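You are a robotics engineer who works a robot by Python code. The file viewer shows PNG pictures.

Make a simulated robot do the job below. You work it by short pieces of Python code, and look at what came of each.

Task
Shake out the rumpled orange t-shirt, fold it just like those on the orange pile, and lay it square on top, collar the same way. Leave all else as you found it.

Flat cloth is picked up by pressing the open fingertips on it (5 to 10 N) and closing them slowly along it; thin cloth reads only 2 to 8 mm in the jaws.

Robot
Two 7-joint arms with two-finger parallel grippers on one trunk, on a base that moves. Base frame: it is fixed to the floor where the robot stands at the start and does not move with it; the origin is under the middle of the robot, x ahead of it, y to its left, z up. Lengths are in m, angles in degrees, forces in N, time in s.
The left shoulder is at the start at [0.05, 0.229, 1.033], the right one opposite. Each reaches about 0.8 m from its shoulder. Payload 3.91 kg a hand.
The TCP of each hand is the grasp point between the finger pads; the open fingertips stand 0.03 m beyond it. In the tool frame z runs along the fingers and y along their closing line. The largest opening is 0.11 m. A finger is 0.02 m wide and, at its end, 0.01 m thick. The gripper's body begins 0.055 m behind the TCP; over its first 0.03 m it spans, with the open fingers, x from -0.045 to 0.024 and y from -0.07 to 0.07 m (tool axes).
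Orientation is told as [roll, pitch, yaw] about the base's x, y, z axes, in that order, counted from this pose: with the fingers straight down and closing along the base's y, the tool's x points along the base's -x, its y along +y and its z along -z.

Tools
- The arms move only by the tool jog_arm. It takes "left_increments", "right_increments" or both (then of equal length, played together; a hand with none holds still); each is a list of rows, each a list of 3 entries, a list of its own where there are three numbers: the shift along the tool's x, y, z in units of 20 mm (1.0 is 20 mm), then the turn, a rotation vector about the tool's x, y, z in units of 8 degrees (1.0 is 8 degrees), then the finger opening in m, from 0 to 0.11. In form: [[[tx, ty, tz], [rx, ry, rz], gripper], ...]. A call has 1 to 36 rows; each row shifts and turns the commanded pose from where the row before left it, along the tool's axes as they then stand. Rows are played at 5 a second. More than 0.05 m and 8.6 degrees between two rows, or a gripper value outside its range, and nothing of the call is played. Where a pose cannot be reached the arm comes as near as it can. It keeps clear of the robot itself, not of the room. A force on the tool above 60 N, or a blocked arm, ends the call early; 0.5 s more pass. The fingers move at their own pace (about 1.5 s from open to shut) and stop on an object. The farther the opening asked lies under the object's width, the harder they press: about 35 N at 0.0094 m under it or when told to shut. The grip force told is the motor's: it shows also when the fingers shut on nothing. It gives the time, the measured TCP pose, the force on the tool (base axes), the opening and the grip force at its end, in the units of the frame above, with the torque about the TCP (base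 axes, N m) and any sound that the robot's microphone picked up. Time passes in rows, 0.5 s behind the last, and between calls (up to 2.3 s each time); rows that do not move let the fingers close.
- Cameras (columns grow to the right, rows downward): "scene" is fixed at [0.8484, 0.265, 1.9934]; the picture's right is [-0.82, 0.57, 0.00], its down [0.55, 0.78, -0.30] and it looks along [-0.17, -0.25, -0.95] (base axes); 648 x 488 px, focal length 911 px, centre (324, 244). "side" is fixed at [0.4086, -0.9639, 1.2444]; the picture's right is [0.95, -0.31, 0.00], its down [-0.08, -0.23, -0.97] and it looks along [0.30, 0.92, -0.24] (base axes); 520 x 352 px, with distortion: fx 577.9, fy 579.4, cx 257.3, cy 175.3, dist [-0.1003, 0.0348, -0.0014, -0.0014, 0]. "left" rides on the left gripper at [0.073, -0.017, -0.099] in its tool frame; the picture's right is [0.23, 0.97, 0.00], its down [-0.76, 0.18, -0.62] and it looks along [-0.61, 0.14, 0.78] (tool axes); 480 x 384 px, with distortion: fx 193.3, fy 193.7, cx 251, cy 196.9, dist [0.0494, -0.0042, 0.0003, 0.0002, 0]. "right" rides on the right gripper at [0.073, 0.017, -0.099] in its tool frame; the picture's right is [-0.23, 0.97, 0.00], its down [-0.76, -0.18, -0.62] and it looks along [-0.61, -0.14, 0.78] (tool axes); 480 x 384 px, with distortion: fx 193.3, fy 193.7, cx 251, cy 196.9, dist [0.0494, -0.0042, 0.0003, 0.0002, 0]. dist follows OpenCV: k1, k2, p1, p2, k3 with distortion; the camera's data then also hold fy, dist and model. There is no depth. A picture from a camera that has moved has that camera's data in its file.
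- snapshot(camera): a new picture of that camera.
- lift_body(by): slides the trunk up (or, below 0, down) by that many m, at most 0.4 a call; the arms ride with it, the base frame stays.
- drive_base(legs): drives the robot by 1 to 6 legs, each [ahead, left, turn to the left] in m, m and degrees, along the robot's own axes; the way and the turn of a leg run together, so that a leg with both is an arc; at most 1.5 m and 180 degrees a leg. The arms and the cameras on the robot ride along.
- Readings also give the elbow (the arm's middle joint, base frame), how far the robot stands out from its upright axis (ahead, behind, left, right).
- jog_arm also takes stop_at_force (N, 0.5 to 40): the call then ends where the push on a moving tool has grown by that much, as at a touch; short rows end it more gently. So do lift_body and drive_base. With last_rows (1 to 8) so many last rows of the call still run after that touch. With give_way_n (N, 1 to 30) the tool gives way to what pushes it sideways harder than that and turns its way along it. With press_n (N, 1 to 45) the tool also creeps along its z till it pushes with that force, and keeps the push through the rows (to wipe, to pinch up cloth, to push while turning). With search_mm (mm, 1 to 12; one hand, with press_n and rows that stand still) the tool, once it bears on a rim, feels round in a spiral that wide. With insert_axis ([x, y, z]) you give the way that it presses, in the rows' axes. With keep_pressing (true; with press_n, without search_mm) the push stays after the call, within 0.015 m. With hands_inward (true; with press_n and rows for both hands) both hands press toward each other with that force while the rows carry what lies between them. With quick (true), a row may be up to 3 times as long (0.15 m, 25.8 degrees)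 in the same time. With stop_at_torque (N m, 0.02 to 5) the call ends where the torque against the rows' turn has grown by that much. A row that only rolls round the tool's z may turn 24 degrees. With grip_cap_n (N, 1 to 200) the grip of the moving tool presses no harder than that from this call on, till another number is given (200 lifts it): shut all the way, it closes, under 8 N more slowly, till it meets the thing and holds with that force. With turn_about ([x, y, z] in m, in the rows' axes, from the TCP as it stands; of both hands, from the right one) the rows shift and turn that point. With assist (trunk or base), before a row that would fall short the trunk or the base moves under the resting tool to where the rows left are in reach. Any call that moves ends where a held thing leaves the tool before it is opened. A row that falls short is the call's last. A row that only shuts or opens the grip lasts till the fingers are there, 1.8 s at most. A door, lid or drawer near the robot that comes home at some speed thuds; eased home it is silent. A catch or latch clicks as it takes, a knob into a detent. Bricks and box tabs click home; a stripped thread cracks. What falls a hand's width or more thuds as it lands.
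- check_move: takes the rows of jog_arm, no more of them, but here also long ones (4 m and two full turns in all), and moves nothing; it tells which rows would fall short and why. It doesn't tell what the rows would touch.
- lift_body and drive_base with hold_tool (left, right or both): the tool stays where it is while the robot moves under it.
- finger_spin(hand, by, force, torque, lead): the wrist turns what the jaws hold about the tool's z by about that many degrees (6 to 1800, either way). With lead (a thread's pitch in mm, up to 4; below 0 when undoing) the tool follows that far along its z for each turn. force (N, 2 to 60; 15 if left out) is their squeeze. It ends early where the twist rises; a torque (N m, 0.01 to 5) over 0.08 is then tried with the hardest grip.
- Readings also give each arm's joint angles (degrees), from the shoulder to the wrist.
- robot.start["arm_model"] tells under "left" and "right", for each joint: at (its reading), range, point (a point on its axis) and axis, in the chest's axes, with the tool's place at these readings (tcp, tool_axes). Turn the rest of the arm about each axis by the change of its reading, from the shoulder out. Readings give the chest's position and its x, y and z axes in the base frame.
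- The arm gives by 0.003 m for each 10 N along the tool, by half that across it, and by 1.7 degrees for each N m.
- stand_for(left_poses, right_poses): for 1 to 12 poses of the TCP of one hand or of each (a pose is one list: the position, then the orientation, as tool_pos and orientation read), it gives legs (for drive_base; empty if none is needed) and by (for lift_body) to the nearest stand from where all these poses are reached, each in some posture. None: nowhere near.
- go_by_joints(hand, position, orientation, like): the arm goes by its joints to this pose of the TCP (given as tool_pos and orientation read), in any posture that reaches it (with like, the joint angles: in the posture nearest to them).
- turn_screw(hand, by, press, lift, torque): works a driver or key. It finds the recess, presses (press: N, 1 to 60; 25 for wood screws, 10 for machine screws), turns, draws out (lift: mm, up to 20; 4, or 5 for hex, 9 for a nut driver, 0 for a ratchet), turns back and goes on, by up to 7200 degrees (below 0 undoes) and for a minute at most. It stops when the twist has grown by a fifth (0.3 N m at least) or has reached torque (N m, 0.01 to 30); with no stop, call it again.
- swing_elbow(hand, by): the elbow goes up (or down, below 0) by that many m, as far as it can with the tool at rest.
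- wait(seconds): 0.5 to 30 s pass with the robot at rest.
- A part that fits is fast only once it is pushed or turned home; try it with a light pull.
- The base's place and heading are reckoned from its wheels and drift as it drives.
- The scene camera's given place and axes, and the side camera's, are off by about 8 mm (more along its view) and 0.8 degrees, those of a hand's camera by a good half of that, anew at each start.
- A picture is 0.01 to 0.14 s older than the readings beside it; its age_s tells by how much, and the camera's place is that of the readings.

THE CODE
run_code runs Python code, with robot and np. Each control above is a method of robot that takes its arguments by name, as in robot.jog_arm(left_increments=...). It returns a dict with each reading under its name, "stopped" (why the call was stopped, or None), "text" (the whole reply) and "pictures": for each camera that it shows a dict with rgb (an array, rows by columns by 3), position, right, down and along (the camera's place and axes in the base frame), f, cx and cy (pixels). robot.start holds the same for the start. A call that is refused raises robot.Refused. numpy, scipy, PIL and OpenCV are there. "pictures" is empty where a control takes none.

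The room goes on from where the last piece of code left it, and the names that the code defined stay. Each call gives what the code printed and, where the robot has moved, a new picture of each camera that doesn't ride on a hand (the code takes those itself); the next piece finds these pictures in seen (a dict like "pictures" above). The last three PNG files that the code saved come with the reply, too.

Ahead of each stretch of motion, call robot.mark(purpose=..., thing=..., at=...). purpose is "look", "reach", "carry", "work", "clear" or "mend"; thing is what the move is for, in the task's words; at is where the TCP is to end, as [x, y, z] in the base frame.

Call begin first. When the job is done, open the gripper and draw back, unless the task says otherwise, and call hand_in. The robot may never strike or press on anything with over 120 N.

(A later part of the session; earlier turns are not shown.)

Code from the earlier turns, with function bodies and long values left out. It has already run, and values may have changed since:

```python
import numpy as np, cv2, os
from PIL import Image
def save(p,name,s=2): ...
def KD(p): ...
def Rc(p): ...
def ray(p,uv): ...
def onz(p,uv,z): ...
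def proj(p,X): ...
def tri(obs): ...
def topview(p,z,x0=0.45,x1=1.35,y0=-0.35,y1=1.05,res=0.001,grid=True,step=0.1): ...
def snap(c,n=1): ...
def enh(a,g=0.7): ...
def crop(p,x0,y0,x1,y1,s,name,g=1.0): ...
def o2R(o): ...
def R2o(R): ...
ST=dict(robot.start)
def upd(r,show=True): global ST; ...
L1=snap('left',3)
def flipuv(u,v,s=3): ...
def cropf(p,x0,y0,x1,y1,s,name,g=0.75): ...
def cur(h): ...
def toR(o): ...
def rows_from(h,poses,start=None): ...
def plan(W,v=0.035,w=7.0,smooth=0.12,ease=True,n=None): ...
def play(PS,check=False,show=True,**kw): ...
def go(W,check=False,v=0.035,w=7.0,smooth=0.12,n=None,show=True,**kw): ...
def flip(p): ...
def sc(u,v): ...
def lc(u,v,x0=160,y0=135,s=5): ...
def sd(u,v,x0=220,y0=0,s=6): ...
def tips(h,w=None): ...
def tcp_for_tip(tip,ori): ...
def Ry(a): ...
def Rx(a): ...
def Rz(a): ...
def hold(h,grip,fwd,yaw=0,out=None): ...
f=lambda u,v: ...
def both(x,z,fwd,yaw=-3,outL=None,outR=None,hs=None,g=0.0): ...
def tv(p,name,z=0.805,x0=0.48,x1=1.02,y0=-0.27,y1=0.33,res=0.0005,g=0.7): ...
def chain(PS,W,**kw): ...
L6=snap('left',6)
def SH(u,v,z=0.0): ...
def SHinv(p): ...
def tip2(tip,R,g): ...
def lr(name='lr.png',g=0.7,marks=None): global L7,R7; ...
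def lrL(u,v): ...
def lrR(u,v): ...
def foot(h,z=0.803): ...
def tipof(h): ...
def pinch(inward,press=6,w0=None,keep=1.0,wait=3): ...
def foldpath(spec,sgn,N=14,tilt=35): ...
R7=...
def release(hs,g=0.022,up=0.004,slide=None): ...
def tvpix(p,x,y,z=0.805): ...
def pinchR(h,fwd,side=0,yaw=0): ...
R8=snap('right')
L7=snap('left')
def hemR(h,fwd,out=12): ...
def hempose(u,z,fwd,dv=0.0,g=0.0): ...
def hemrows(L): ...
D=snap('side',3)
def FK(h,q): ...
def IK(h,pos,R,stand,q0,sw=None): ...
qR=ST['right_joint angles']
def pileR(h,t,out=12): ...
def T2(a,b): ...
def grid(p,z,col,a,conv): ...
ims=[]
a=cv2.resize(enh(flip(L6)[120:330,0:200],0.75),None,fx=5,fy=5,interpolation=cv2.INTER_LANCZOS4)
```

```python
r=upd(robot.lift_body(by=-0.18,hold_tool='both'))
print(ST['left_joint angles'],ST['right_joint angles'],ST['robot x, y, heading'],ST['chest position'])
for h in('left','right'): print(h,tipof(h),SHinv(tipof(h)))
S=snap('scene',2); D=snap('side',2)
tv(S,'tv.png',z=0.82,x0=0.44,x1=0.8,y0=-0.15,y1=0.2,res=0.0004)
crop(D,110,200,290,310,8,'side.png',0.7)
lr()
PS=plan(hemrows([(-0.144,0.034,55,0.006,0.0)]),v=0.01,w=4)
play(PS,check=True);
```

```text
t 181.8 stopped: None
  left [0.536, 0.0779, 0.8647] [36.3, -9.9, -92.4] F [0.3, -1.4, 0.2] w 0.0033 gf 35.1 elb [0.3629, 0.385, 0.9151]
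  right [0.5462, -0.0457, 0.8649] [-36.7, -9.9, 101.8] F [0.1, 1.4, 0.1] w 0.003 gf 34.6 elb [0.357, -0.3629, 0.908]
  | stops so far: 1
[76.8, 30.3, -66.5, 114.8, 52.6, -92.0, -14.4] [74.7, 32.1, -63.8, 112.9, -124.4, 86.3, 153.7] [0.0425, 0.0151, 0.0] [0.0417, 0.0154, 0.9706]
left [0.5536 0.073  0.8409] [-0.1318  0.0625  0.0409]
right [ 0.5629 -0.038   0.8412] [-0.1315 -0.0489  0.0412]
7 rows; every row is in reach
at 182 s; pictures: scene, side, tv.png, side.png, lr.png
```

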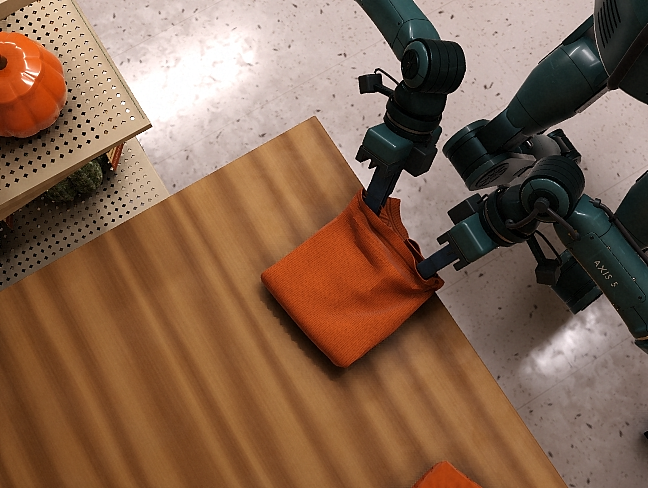

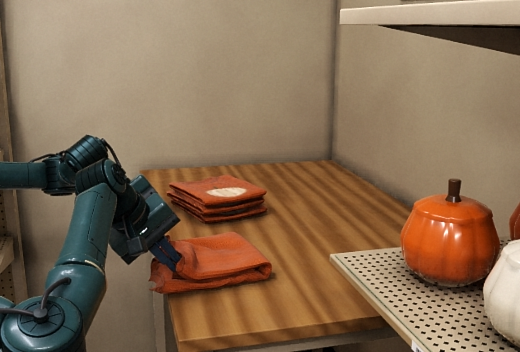

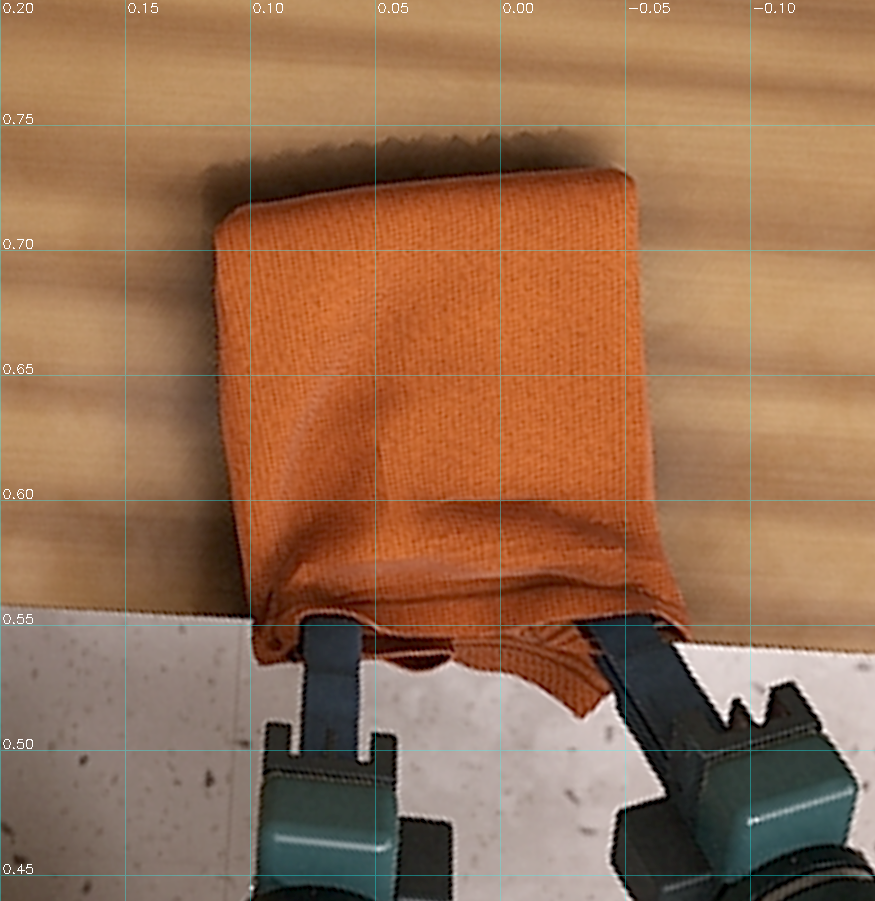

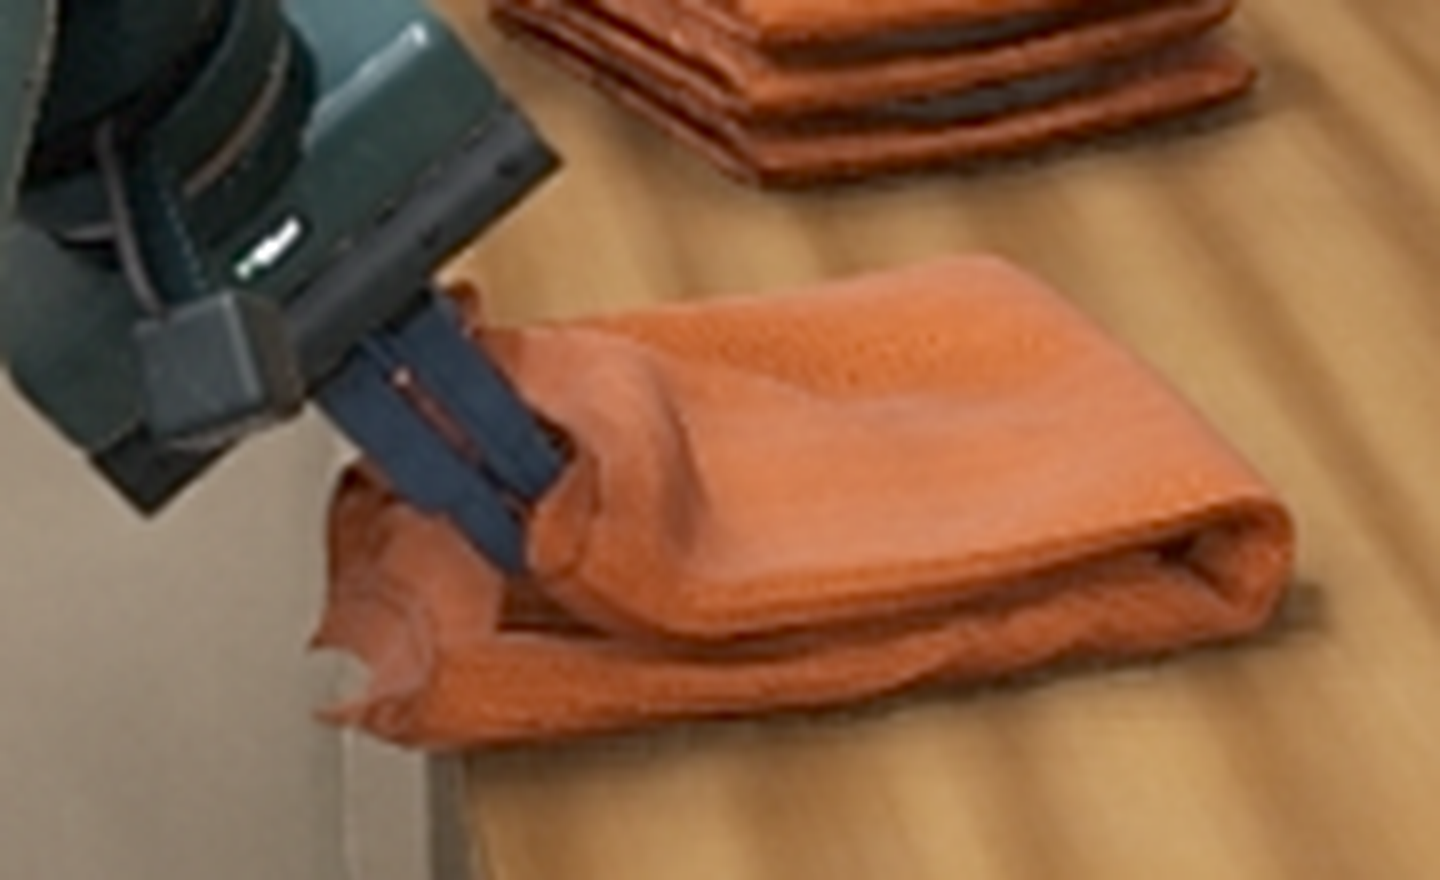

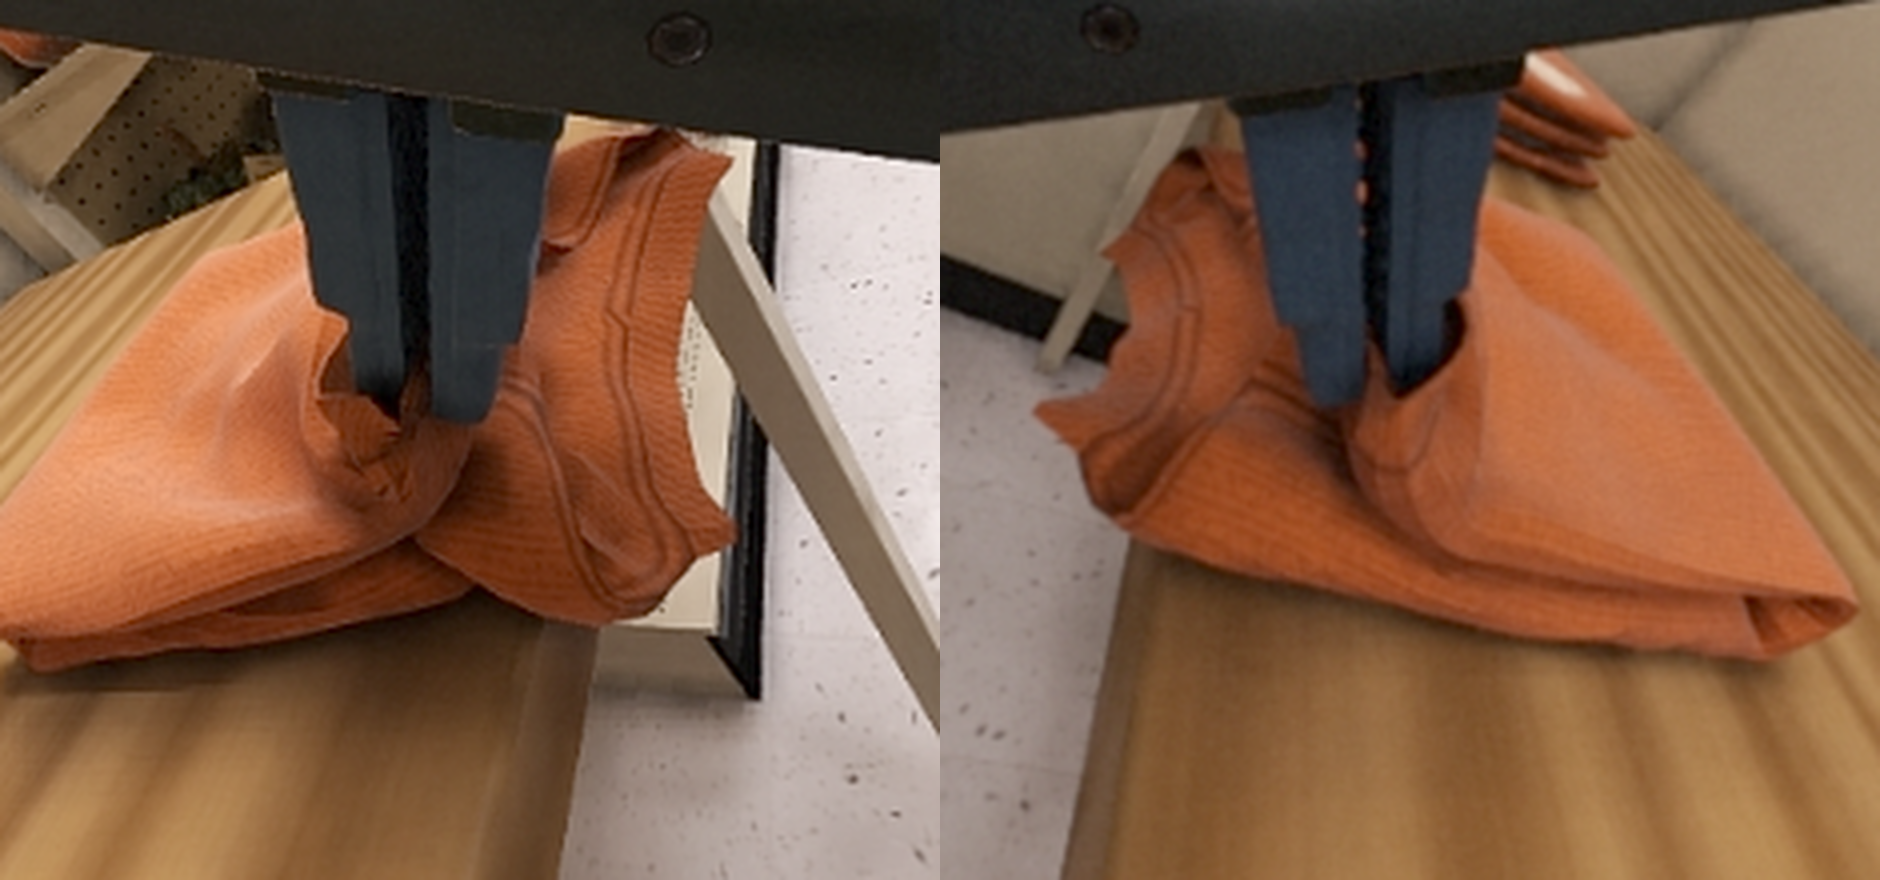

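```python
for uv in[(222,269),(330,252),(437,231)]:
    X=onz(R8,(479-uv[0],383-uv[1]),0.804); print(X,SHinv(X))
print('neck L',T2((735,533),(1101,250)),'neck R',T2((731,159),(1033,411)))
# pile side, rectified onto its near side plane, from three pictures
A_=np.array([0.682,0.279]); B_=np.array([0.628,0.455]); d_=(B_-A_)/np.linalg.norm(B_-A_)
ss=np.arange(0.24,-0.03,-0.00015); zs=np.arange(0.885,0.79,-0.00015)
SS,ZZ=np.meshgrid(ss,zs); XY=A_+SS.reshape(-1,1)*d_
D5=snap('side',6)
ims=[]
for p in(D5,L6):
    uv=proj(p,np.c_[XY,ZZ.ravel()]).astype(np.float32).reshape(SS.shape+(2,))
    a=enh(cv2.remap(p['rgb'],uv[...,0],uv[...,1],cv2.INTER_CUBIC),0.6).copy()
    for s_ in np.arange(0,0.24,0.02): c_=int((0.24-s_)/0.00015); cv2.line(a,(c_,0),(c_,20),(0,255,0),1); cv2.putText(a,'%.2f'%s_,(c_,34),0,0.5,(0,255,0),1)
    ims.append(a)
Image.fromarray(np.vstack(ims)).save('pside.png')
a=cv2.resize(enh(flip(L1)[205:360,95:260],0.7),None,fx=8,fy=8,interpolation=cv2.INTER_LANCZOS4); Image.fromarray(a).save('l1.png')
```

```text
[ 0.9452 -0.1212  0.804 ] [ 0.2426 -0.1631  0.004 ]
[ 0.9444 -0.0118  0.804 ] [ 0.2508 -0.054   0.004 ]
[0.9378 0.1078 0.804 ] [0.254  0.0657 0.004 ]
neck L (array([0.5217, 0.0642, 0.776 ]), [0.0007, 0.0007]) neck R (array([ 0.5115, -0.0331,  0.8051]), [0.0011, 0.0011])
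at 182 s; pictures: pside.png, l1.png
```

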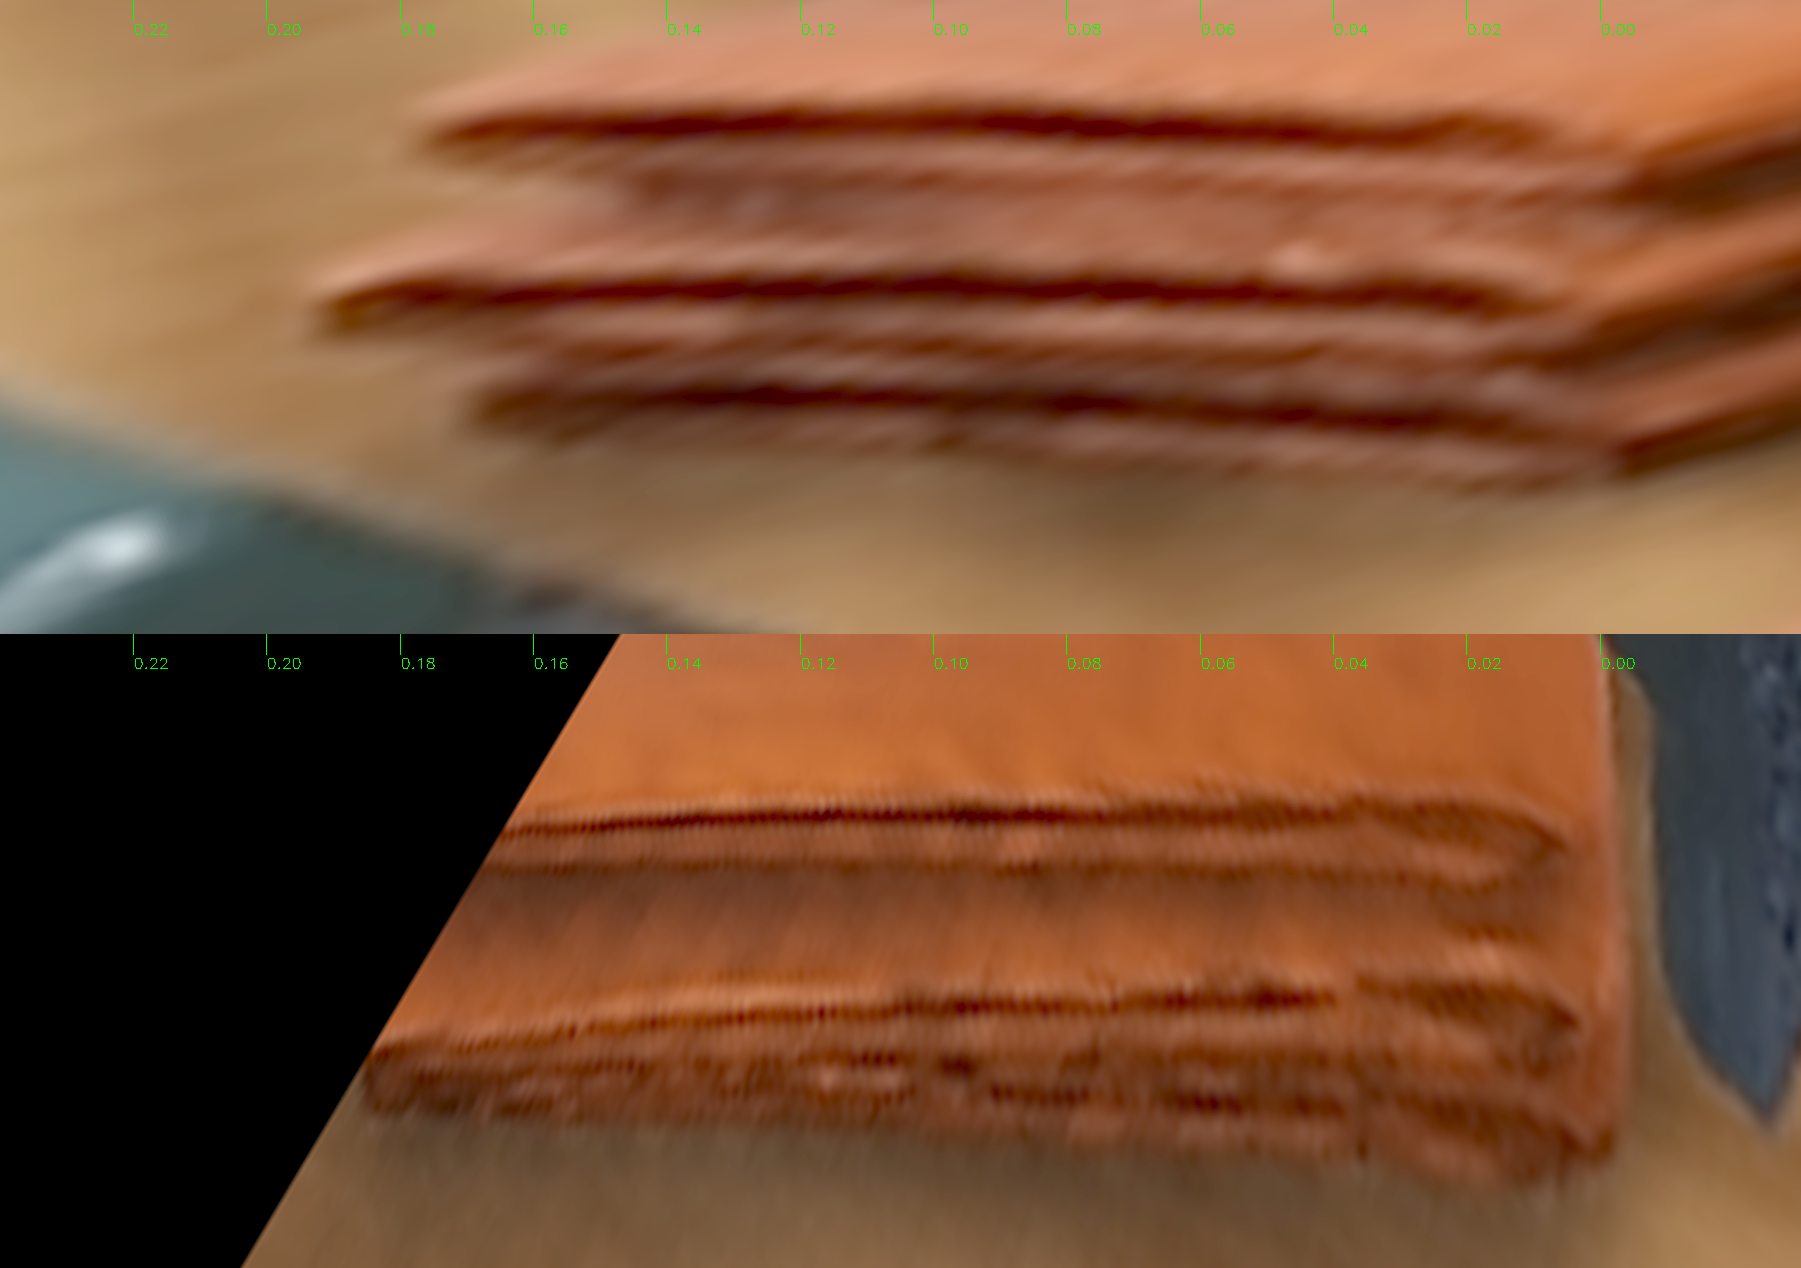

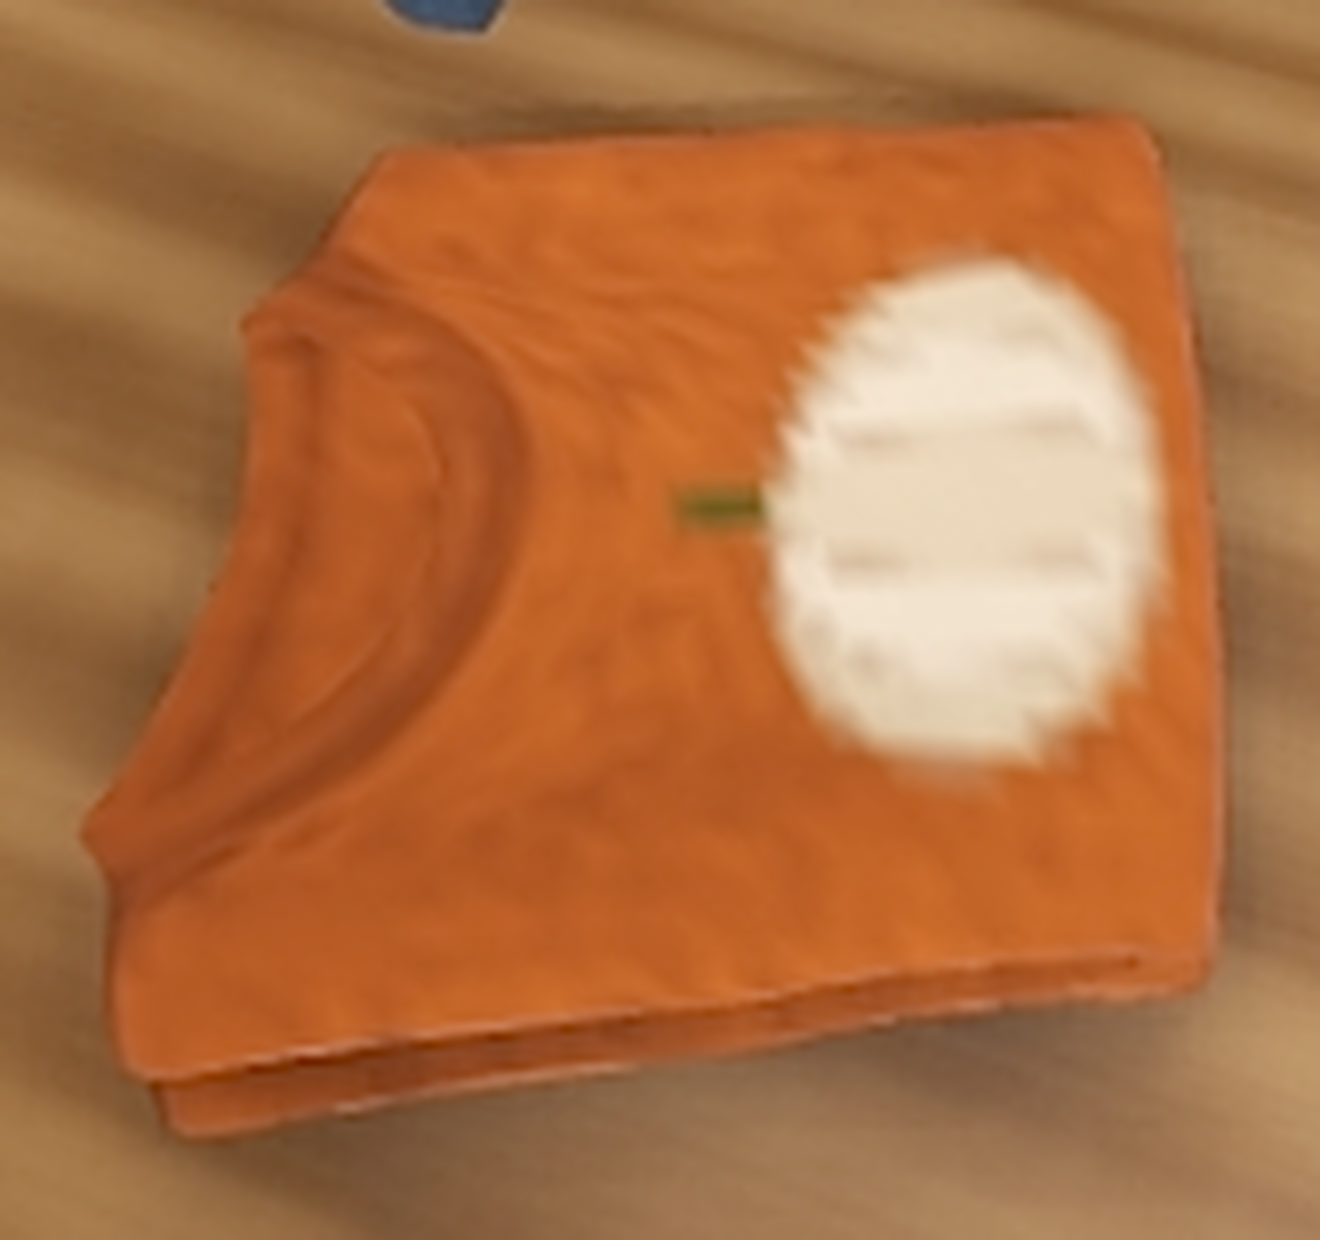

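```python
PS=plan(hemrows([(-0.148,0.033,57,0.007,0.0)]),v=0.01,w=4)
PS=chain(PS,hemrows([(-0.148,0.035,57,0.007,0.013)]),n=1)
PS=chain(PS,hemrows([(-0.148,0.036,57,0.007,0.013)]),n=2)
PS=chain(PS,hemrows([(-0.170,0.040,57,0.007,0.013),(-0.200,0.040,57,0.007,0.016)]),v=0.01)
r=play(PS,check=True)
if 'every row' in r['text']:
    robot.mark(purpose='work',thing='orange t-shirt: lay the hem on the shoulders and let it go',at=[0.47,0.01,0.855])
    play(PS)
    print(ST['left_joint angles'],ST['right_joint angles'])
    S=snap('scene',2); D=snap('side',2)
    tv(S,'tv.png',z=0.82,x0=0.44,x1=0.8,y0=-0.15,y1=0.2,res=0.0004)
    crop(D,110,200,290,310,8,'side.png',0.7)
    lr()
```

```text
17 rows; every row is in reach
t 185.5 stopped: None
  left [0.4603, 0.0719, 0.8551] [57.6, -6.6, -95.8] F [0.0, -1.4, 0.4] w 0.0163 gf 0.0 elb [0.355, 0.3879, 0.8869]
  right [0.4708, -0.0531, 0.8554] [-57.8, -6.3, 104.9] F [0.8, 1.4, -0.1] w 0.0159 gf 0.1 elb [0.326, -0.3939, 0.8727]
  | left joints allow a turn about the tool's z of: [250.0, -180.0]
  | right joints allow a turn about the tool's z of: [30.0, -360.0]
  | stops so far: 1
[71.6, 31.0, -76.9, 138.2, 22.5, -100.9, -1.8] [65.9, 39.1, -69.9, 139.0, -154.9, 87.8, 166.3]
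at 186 s; pictures: scene, side, tv.png, side.png, lr.png
```

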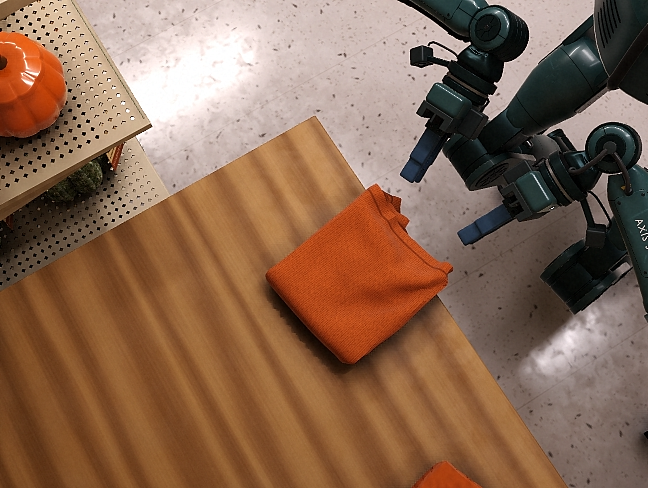

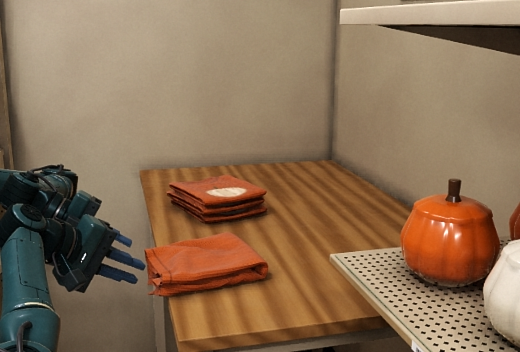

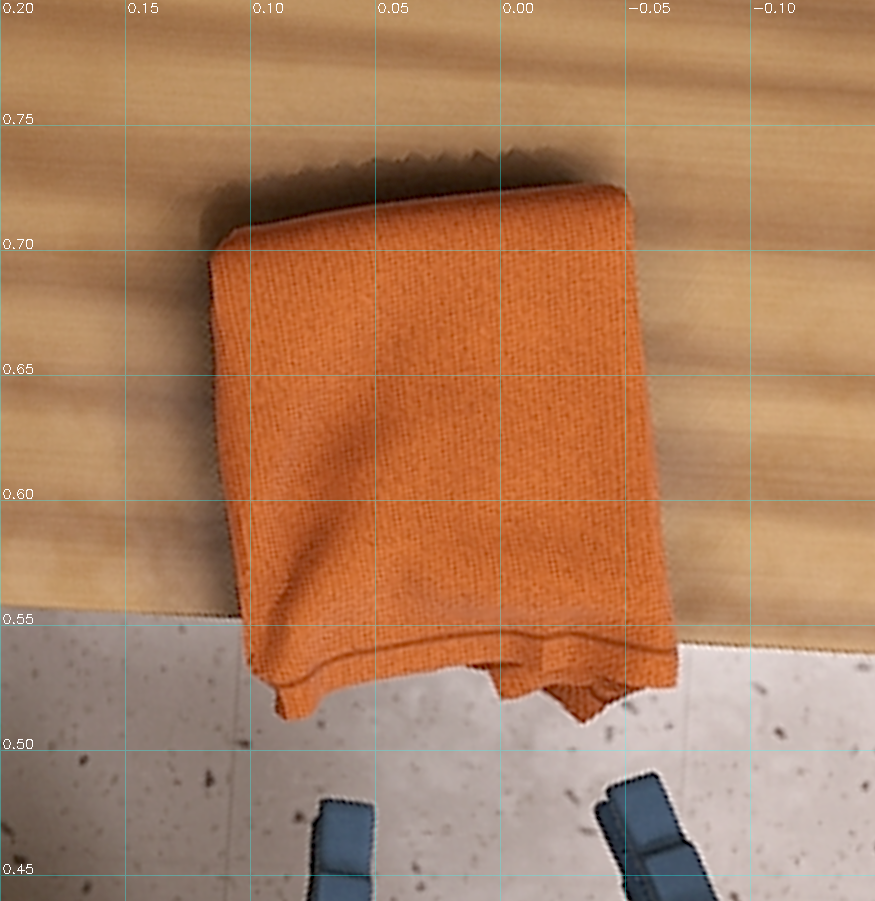

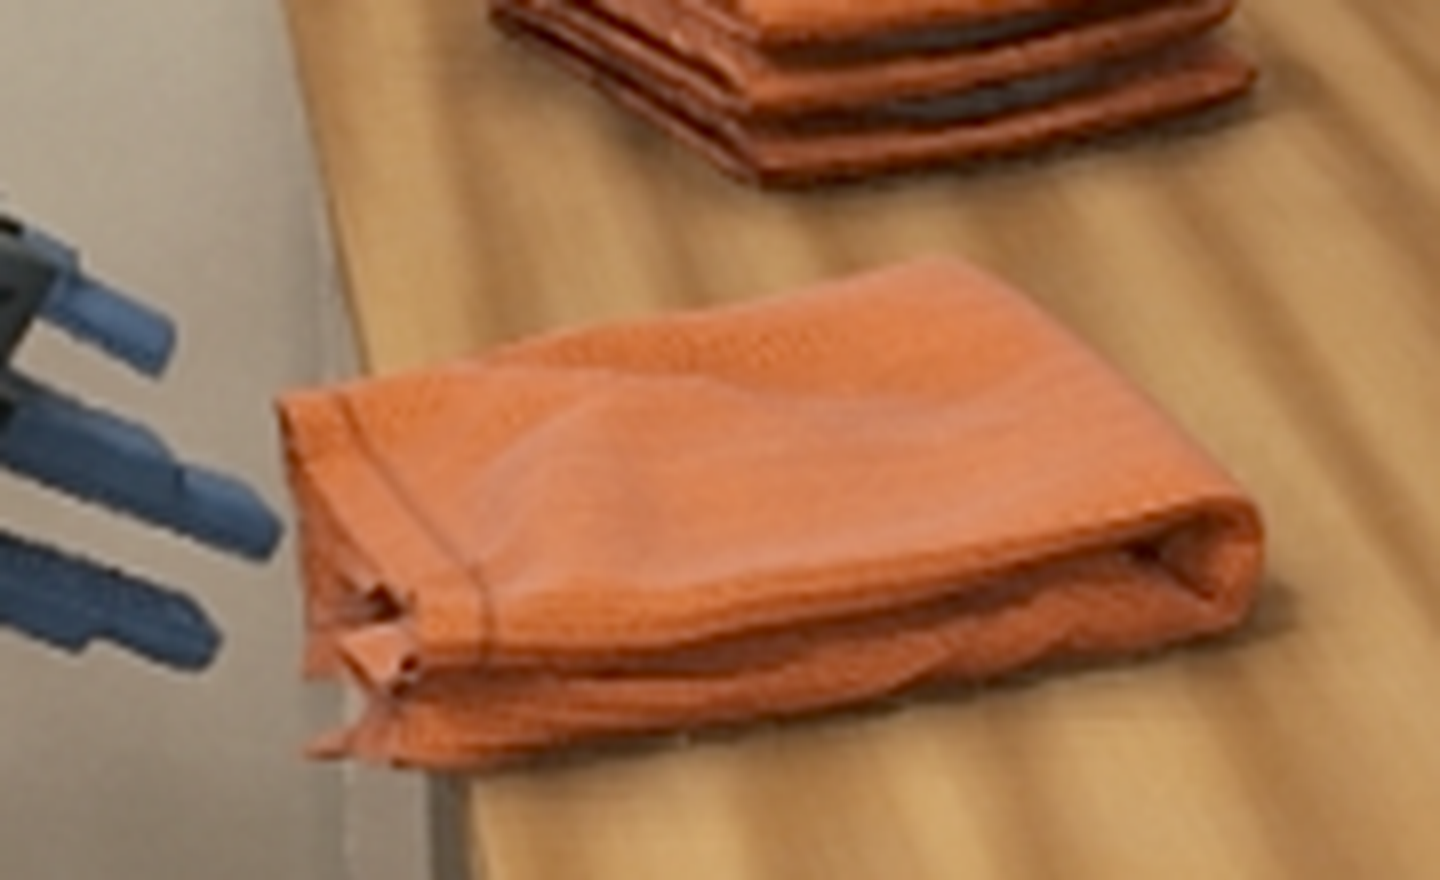

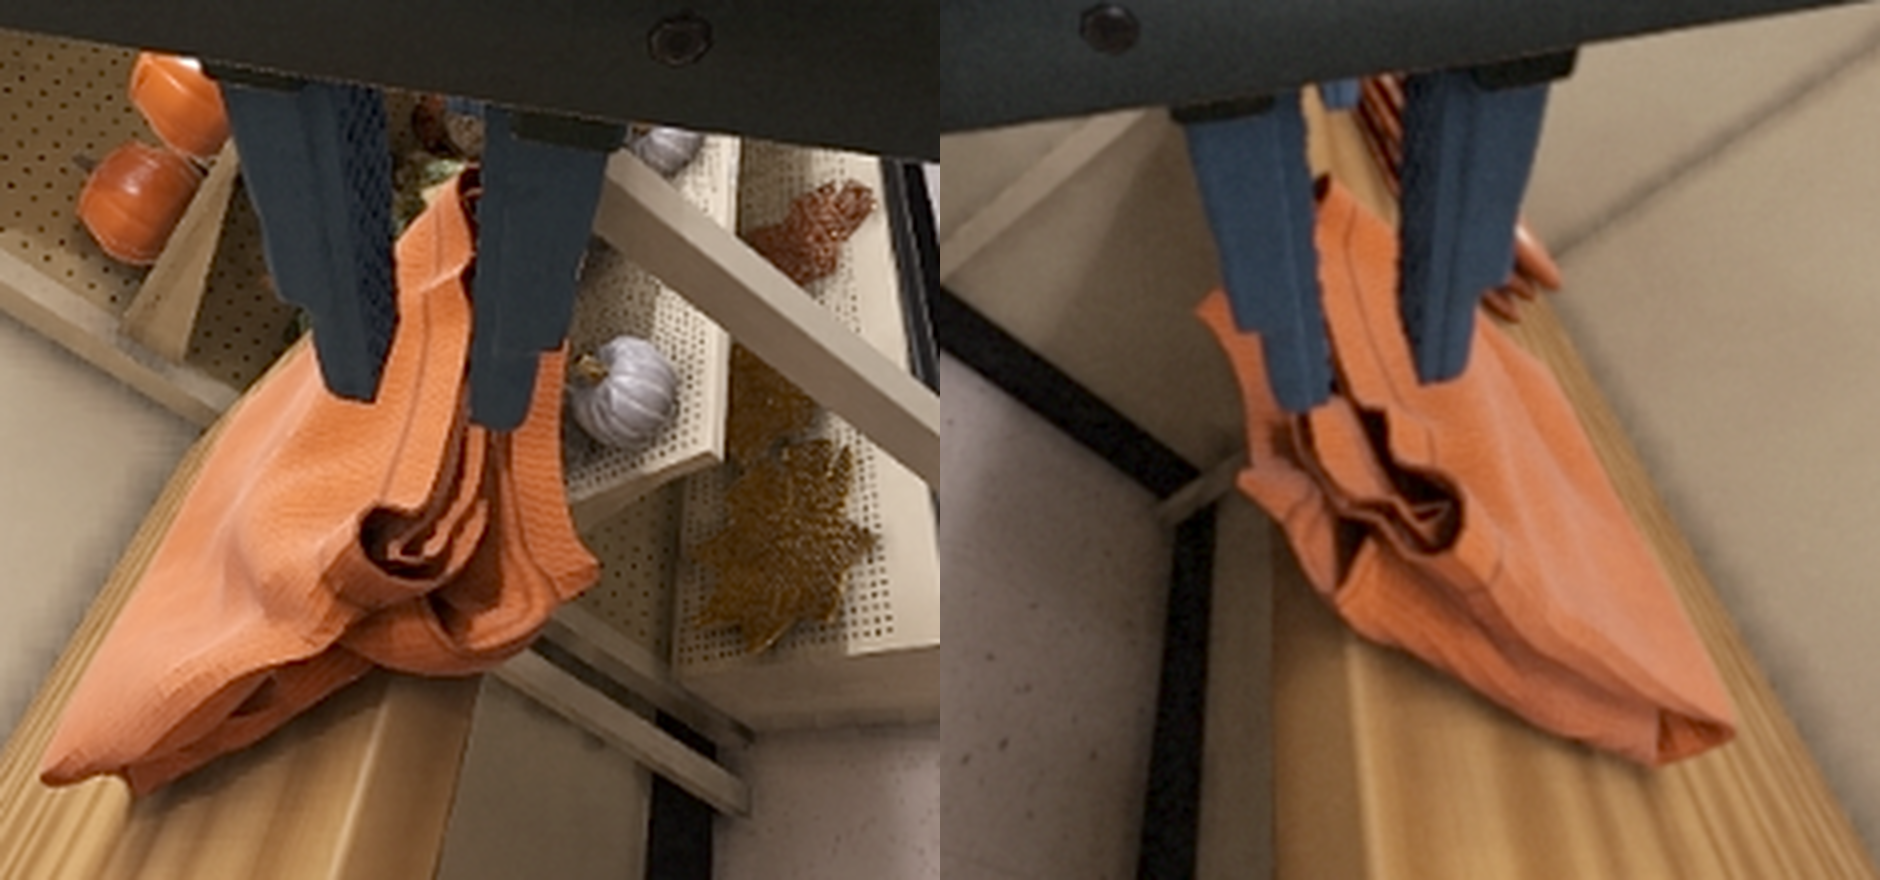

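```python
for uv in[(386,690),(358,775),(330,860)]: print('L top',onz(L7,lrL(*uv),0.80).round(4))
for uv in[(1347,645),(1361,750),(1376,860)]: print('R top',onz(R7,lrR(*uv),0.80).round(4))
print('neck L',T2((598,573),(1197,309)))
print('hem L top corner',T2((362,515),(1327,173)))
print('hem R corner',T2((470,169),(1440,552)))
def SC(x,y,z=0.82): return tvpix(S,x,y,z)
def tvp(px,py): return (0.8-py*0.0004,0.2-px*0.0004)
print('neck R',tri([(R7,lrR(1239,482)),(S,SC(*tvp(583,722)))]))
print('hem L',tri([(L7,lrL(362,515)),(S,SC(*tvp(282,718)))]))
print('hem R',tri([(R7,lrR(1455,540)),(S,SC(*tvp(676,686)))]))
print('hem R bump',tri([(R7,lrR(1382,408)),(S,SC(*tvp(502,698)))]))
for h in('left','right'): print(h,tipof(h),SHinv(tipof(h)))
for uv in[(420,672),(470,672),(520,655),(545,625)]:
    o,d=ray(L7,lrL(*uv)); print(uv,[(o+d*(y-o[1])/d[1]).round(3) for y in(0.085,0.10)])
for uv in[(1340,608),(1300,555),(1380,645)]:
    o,d=ray(R7,lrR(*uv)); print(uv,[(o+d*(y-o[1])/d[1]).round(3) for y in(-0.055,-0.07)])
```

```text
L top [0.5473 0.0978 0.8   ]
L top [0.5487 0.1143 0.8   ]
L top [0.5499 0.1286 0.8   ]
R top [ 0.5332 -0.0645  0.8   ]
R top [ 0.5327 -0.0845  0.8   ]
R top [ 0.5325 -0.1012  0.8   ]
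neck L (array([0.5177, 0.0618, 0.7697]), [0.0007, 0.0007])
hem L top corner (array([0.5169, 0.0813, 0.8313]), [0.0004, 0.0004])
hem R corner (array([ 0.5312, -0.0591,  0.8304]), [0.0032, 0.0032])
neck R (array([ 0.5042, -0.0382,  0.7979]), [0.0009, 0.0009])
hem L (array([0.5148, 0.0861, 0.8323]), [0.0032, 0.0032])
hem R (array([ 0.5275, -0.0641,  0.8334]), [0.003, 0.003])
hem R bump (array([ 0.5272, -0.0061,  0.8216]), [0.0082, 0.0082])
left [0.4853 0.0675 0.8391] [-0.2002  0.0626  0.0391]
right [ 0.4949 -0.0449  0.8395] [-0.1999 -0.0502  0.0395]
(420, 672) [array([0.562, 0.085, 0.785]), array([0.524, 0.1  , 0.806])]
(470, 672) [array([0.547, 0.085, 0.78 ]), array([0.512, 0.1  , 0.802])]
(520, 655) [array([0.526, 0.085, 0.781]), array([0.495, 0.1  , 0.803])]
(545, 625) [array([0.509, 0.085, 0.788]), array([0.482, 0.1  , 0.808])]
(1340, 608) [array([ 0.535, -0.055,  0.799]), array([ 0.514, -0.07 ,  0.812])]
(1300, 555) [array([ 0.513, -0.055,  0.805]), array([ 0.496, -0.07 ,  0.817])]
(1380, 645) [array([ 0.554, -0.055,  0.795]), array([ 0.53 , -0.07 ,  0.809])]
at 186 s; pictures: none, as the robot has not moved
```

```python
VV={'left':0.066,'right':-0.052}
def low(h,u,z,t,w,out=12):
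    """pose with the lower finger's inner tip edge at (u,v,z)"""
    R=hemR(h,t,out); up=R[:,1]*np.sign(R[2,1])
    return tip2(SH(u,VV[h],z)+up*w/2,R,w)
stand=(0.0367,0.0154,0,0.9706)
qR=ST['right_joint angles']; qL=ST['left_joint angles']
for out in(12,18):
  for t in(58,62,66,70,75):
    o_=[]
    for u,z,w in((-0.165,-0.028,0.095),(-0.16,0.013,0.05),(-0.14,0.014,0.008)):
        p,R,g=low('right',u,z,t,w,out); best=None
        for sw0 in(55,65,75):
            q,er,P_,sw=IK('right',p,R,stand,qR,sw0); mg=min(q[4]+164,172-q[6],144-q[3])-er
            if best is None or mg>best[0]: best=(mg,q,sw)
        o_.append(f"{best[0]:.0f} {best[1].round(0)[3:]} sw{best[2]:.0f}")
    print(out,t,*o_)
for t in(62,70,78):
    p,R,g=low('left',-0.17,-0.045,t,0.11); q,er,P_,sw=IK('left',p,R,stand,qL,70); print(t,q.round(0),er,P_[5].round(3))
```

```text
12 58 6 [ 127. -158.   75.  165.] sw75 7 [ 129. -157.   81.  157.] sw65 7 [ 127. -157.   75.  165.] sw75
12 62 0 [ 128. -163.   73.  171.] sw80 3 [ 130. -161.   77.  166.] sw75 1 [ 128. -163.   74.  168.] sw76
12 66 -11 [ 129. -163.   72.  171.] sw81 -5 [ 131. -163.   75.  171.] sw80 -9 [ 128. -163.   71.  171.] sw81
12 70 -22 [ 130. -163.   72.  171.] sw82 -16 [ 132. -163.   74.  171.] sw81 -21 [ 128. -163.   70.  171.] sw82
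12 75 -37 [ 131. -163.   71.  171.] sw83 -30 [ 132. -163.   73.  171.] sw83 -35 [ 128. -163.   69.  171.] sw84
18 58 9 [ 127. -155.   65.  162.] sw75 12 [ 129. -152.   73.  153.] sw65 10 [ 127. -154.   66.  162.] sw75
18 62 3 [ 129. -161.   65.  164.] sw75 6 [ 130. -158.   67.  163.] sw75 4 [ 128. -160.   64.  164.] sw75
18 66 -7 [ 129. -163.   66.  153.] sw64 -2 [ 131. -163.   67.  162.] sw73 -6 [ 128. -163.   65.  153.] sw65
18 70 -16 [ 130. -163.   66.  122.] sw35 -12 [ 132. -163.   67.  146.] sw58 -15 [ 128. -163.   65.  126.] sw39
18 75 -14 [ 131. -163.   64.   61.] sw-24 -17 [ 132. -163.   67.   71.] sw-15 -14 [ 128. -163.   63.   61.] sw-23
62 [ 61.  34. -76. 129.   8. -88.  -9.] 4.847488309744626e-05 [0.348 0.105 0.905]
70 [ 59.  34. -80. 131.  -5. -88.  -7.] 7.761472961813471e-05 [0.329 0.104 0.88 ]
78 [ 56.  34. -84. 131. -18. -88.  -6.] 0.00011062720669263491 [0.313 0.103 0.854]
at 186 s; pictures: none, as the robot has not moved
```

```python
W={'left':[low('left',-0.207,-0.025,66,0.10),low('left',-0.185,-0.044,71,0.11),low('left',-0.150,-0.043,71,0.11),low('left',-0.147,-0.01,70,0.085),low('left',-0.147,0.013,70,0.06)],
   'right':[low('right',-0.208,-0.012,57,0.08),low('right',-0.192,-0.027,58,0.10),low('right',-0.168,-0.027,58,0.10),low('right',-0.165,-0.005,58,0.085),low('right',-0.165,0.013,58,0.065)]}
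PS=plan({h:W[h][:1] for h in W},n=6)
PS=chain(PS,{h:W[h][1:2] for h in W},n=2)
PS=chain(PS,{h:W[h][2:3] for h in W},n=3)
PS=chain(PS,{h:W[h][3:4] for h in W},n=3)
PS=chain(PS,{h:W[h][4:5] for h in W},n=3)
r=play(PS,check=True)
for h in PS:
    for p,R,g in PS[h]:
        up=R[:,1]*np.sign(R[2,1]); t=p+R[:,2]*0.03; print(h,(t-up*g/2).round(3),(t+up*g/2).round(3),round(g,3))
if 'every row' in r['text']:
    robot.mark(purpose='reach',thing='folded orange t-shirt: all layers at the two shoulder corners',at=[0.52,0.015,0.85])
    play(PS)
    print(ST['left_joint angles'],ST['right_joint angles'])
    S=snap('scene',2); D=snap('side',2)
    tv(S,'tv.png',z=0.82,x0=0.44,x1=0.8,y0=-0.15,y1=0.2,res=0.0004)
    crop(D,110,200,290,310,8,'side.png',0.7)
    lr()
```

```text
17 rows; every row is in reach
left [0.48  0.067 0.828] [0.493 0.068 0.847] 0.023
left [0.479 0.068 0.817] [0.499 0.07  0.851] 0.039
left [0.478 0.069 0.804] [0.506 0.071 0.855] 0.058
left [0.478 0.069 0.791] [0.512 0.072 0.86 ] 0.077
left [0.478 0.07  0.78 ] [0.517 0.073 0.864] 0.093
left [0.478 0.07  0.775] [0.519 0.074 0.866] 0.1
left [0.489 0.071 0.765] [0.528 0.074 0.863] 0.105
left [0.5   0.072 0.756] [0.536 0.075 0.86 ] 0.11
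left [0.512 0.073 0.756] [0.548 0.076 0.86 ] 0.11
left [0.523 0.074 0.757] [0.559 0.077 0.861] 0.11
left [0.535 0.075 0.757] [0.571 0.078 0.861] 0.11
left [0.536 0.075 0.768] [0.57  0.078 0.864] 0.102
left [0.537 0.075 0.779] [0.568 0.078 0.867] 0.093
left [0.538 0.075 0.79 ] [0.567 0.078 0.87 ] 0.085
left [0.538 0.075 0.798] [0.564 0.077 0.87 ] 0.077
left [0.538 0.075 0.805] [0.561 0.077 0.87 ] 0.068
left [0.538 0.075 0.813] [0.559 0.077 0.869] 0.06
right [ 0.49  -0.045  0.829] [ 0.502 -0.044  0.847] 0.022
right [ 0.49  -0.046  0.82 ] [ 0.508 -0.044  0.849] 0.034
right [ 0.489 -0.046  0.81 ] [ 0.515 -0.044  0.851] 0.048
right [ 0.488 -0.047  0.8  ] [ 0.522 -0.044  0.853] 0.062
right [ 0.487 -0.047  0.792] [ 0.528 -0.044  0.854] 0.074
right [ 0.487 -0.047  0.788] [ 0.53  -0.044  0.855] 0.08
right [ 0.495 -0.047  0.781] [ 0.543 -0.043  0.856] 0.09
right [ 0.503 -0.046  0.773] [ 0.556 -0.042  0.858] 0.1
right [ 0.511 -0.045  0.773] [ 0.564 -0.041  0.858] 0.1
right [ 0.519 -0.045  0.773] [ 0.572 -0.04   0.858] 0.1
right [ 0.527 -0.044  0.773] [ 0.58  -0.04   0.858] 0.1
right [ 0.528 -0.044  0.78 ] [ 0.578 -0.04   0.861] 0.095
right [ 0.529 -0.044  0.788] [ 0.576 -0.04   0.864] 0.09
right [ 0.53  -0.044  0.795] [ 0.575 -0.04   0.867] 0.085
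right [ 0.53  -0.044  0.801] [ 0.571 -0.04   0.867] 0.078
right [ 0.53  -0.044  0.807] [ 0.568 -0.041  0.868] 0.072
right [ 0.53  -0.044  0.813] [ 0.564 -0.041  0.868] 0.065
t 189.3 stopped: None
  left [0.5209, 0.081, 0.8519] [70.4, -3.7, -96.4] F [0.0, -1.2, 0.6] w 0.0599 gf 0.1 elb [0.346, 0.405, 0.8909]
  right [0.5226, -0.0508, 0.8561] [-58.1, -6.5, 104.8] F [0.9, 1.5, 0.0] w 0.0648 gf 0.1 elb [0.33, -0.391, 0.8791]
  | left joints allow a turn about the tool's z of: [230.0, -180.0]
  | right joints allow a turn about the tool's z of: [30.0, -360.0]
  | stops so far: 1
[72.4, 34.7, -84.7, 130.2, 5.6, -88.5, -2.5] [67.5, 38.3, -69.5, 129.0, -153.1, 79.9, 162.2]
at 190 s; pictures: scene, side, tv.png, side.png, lr.png
```

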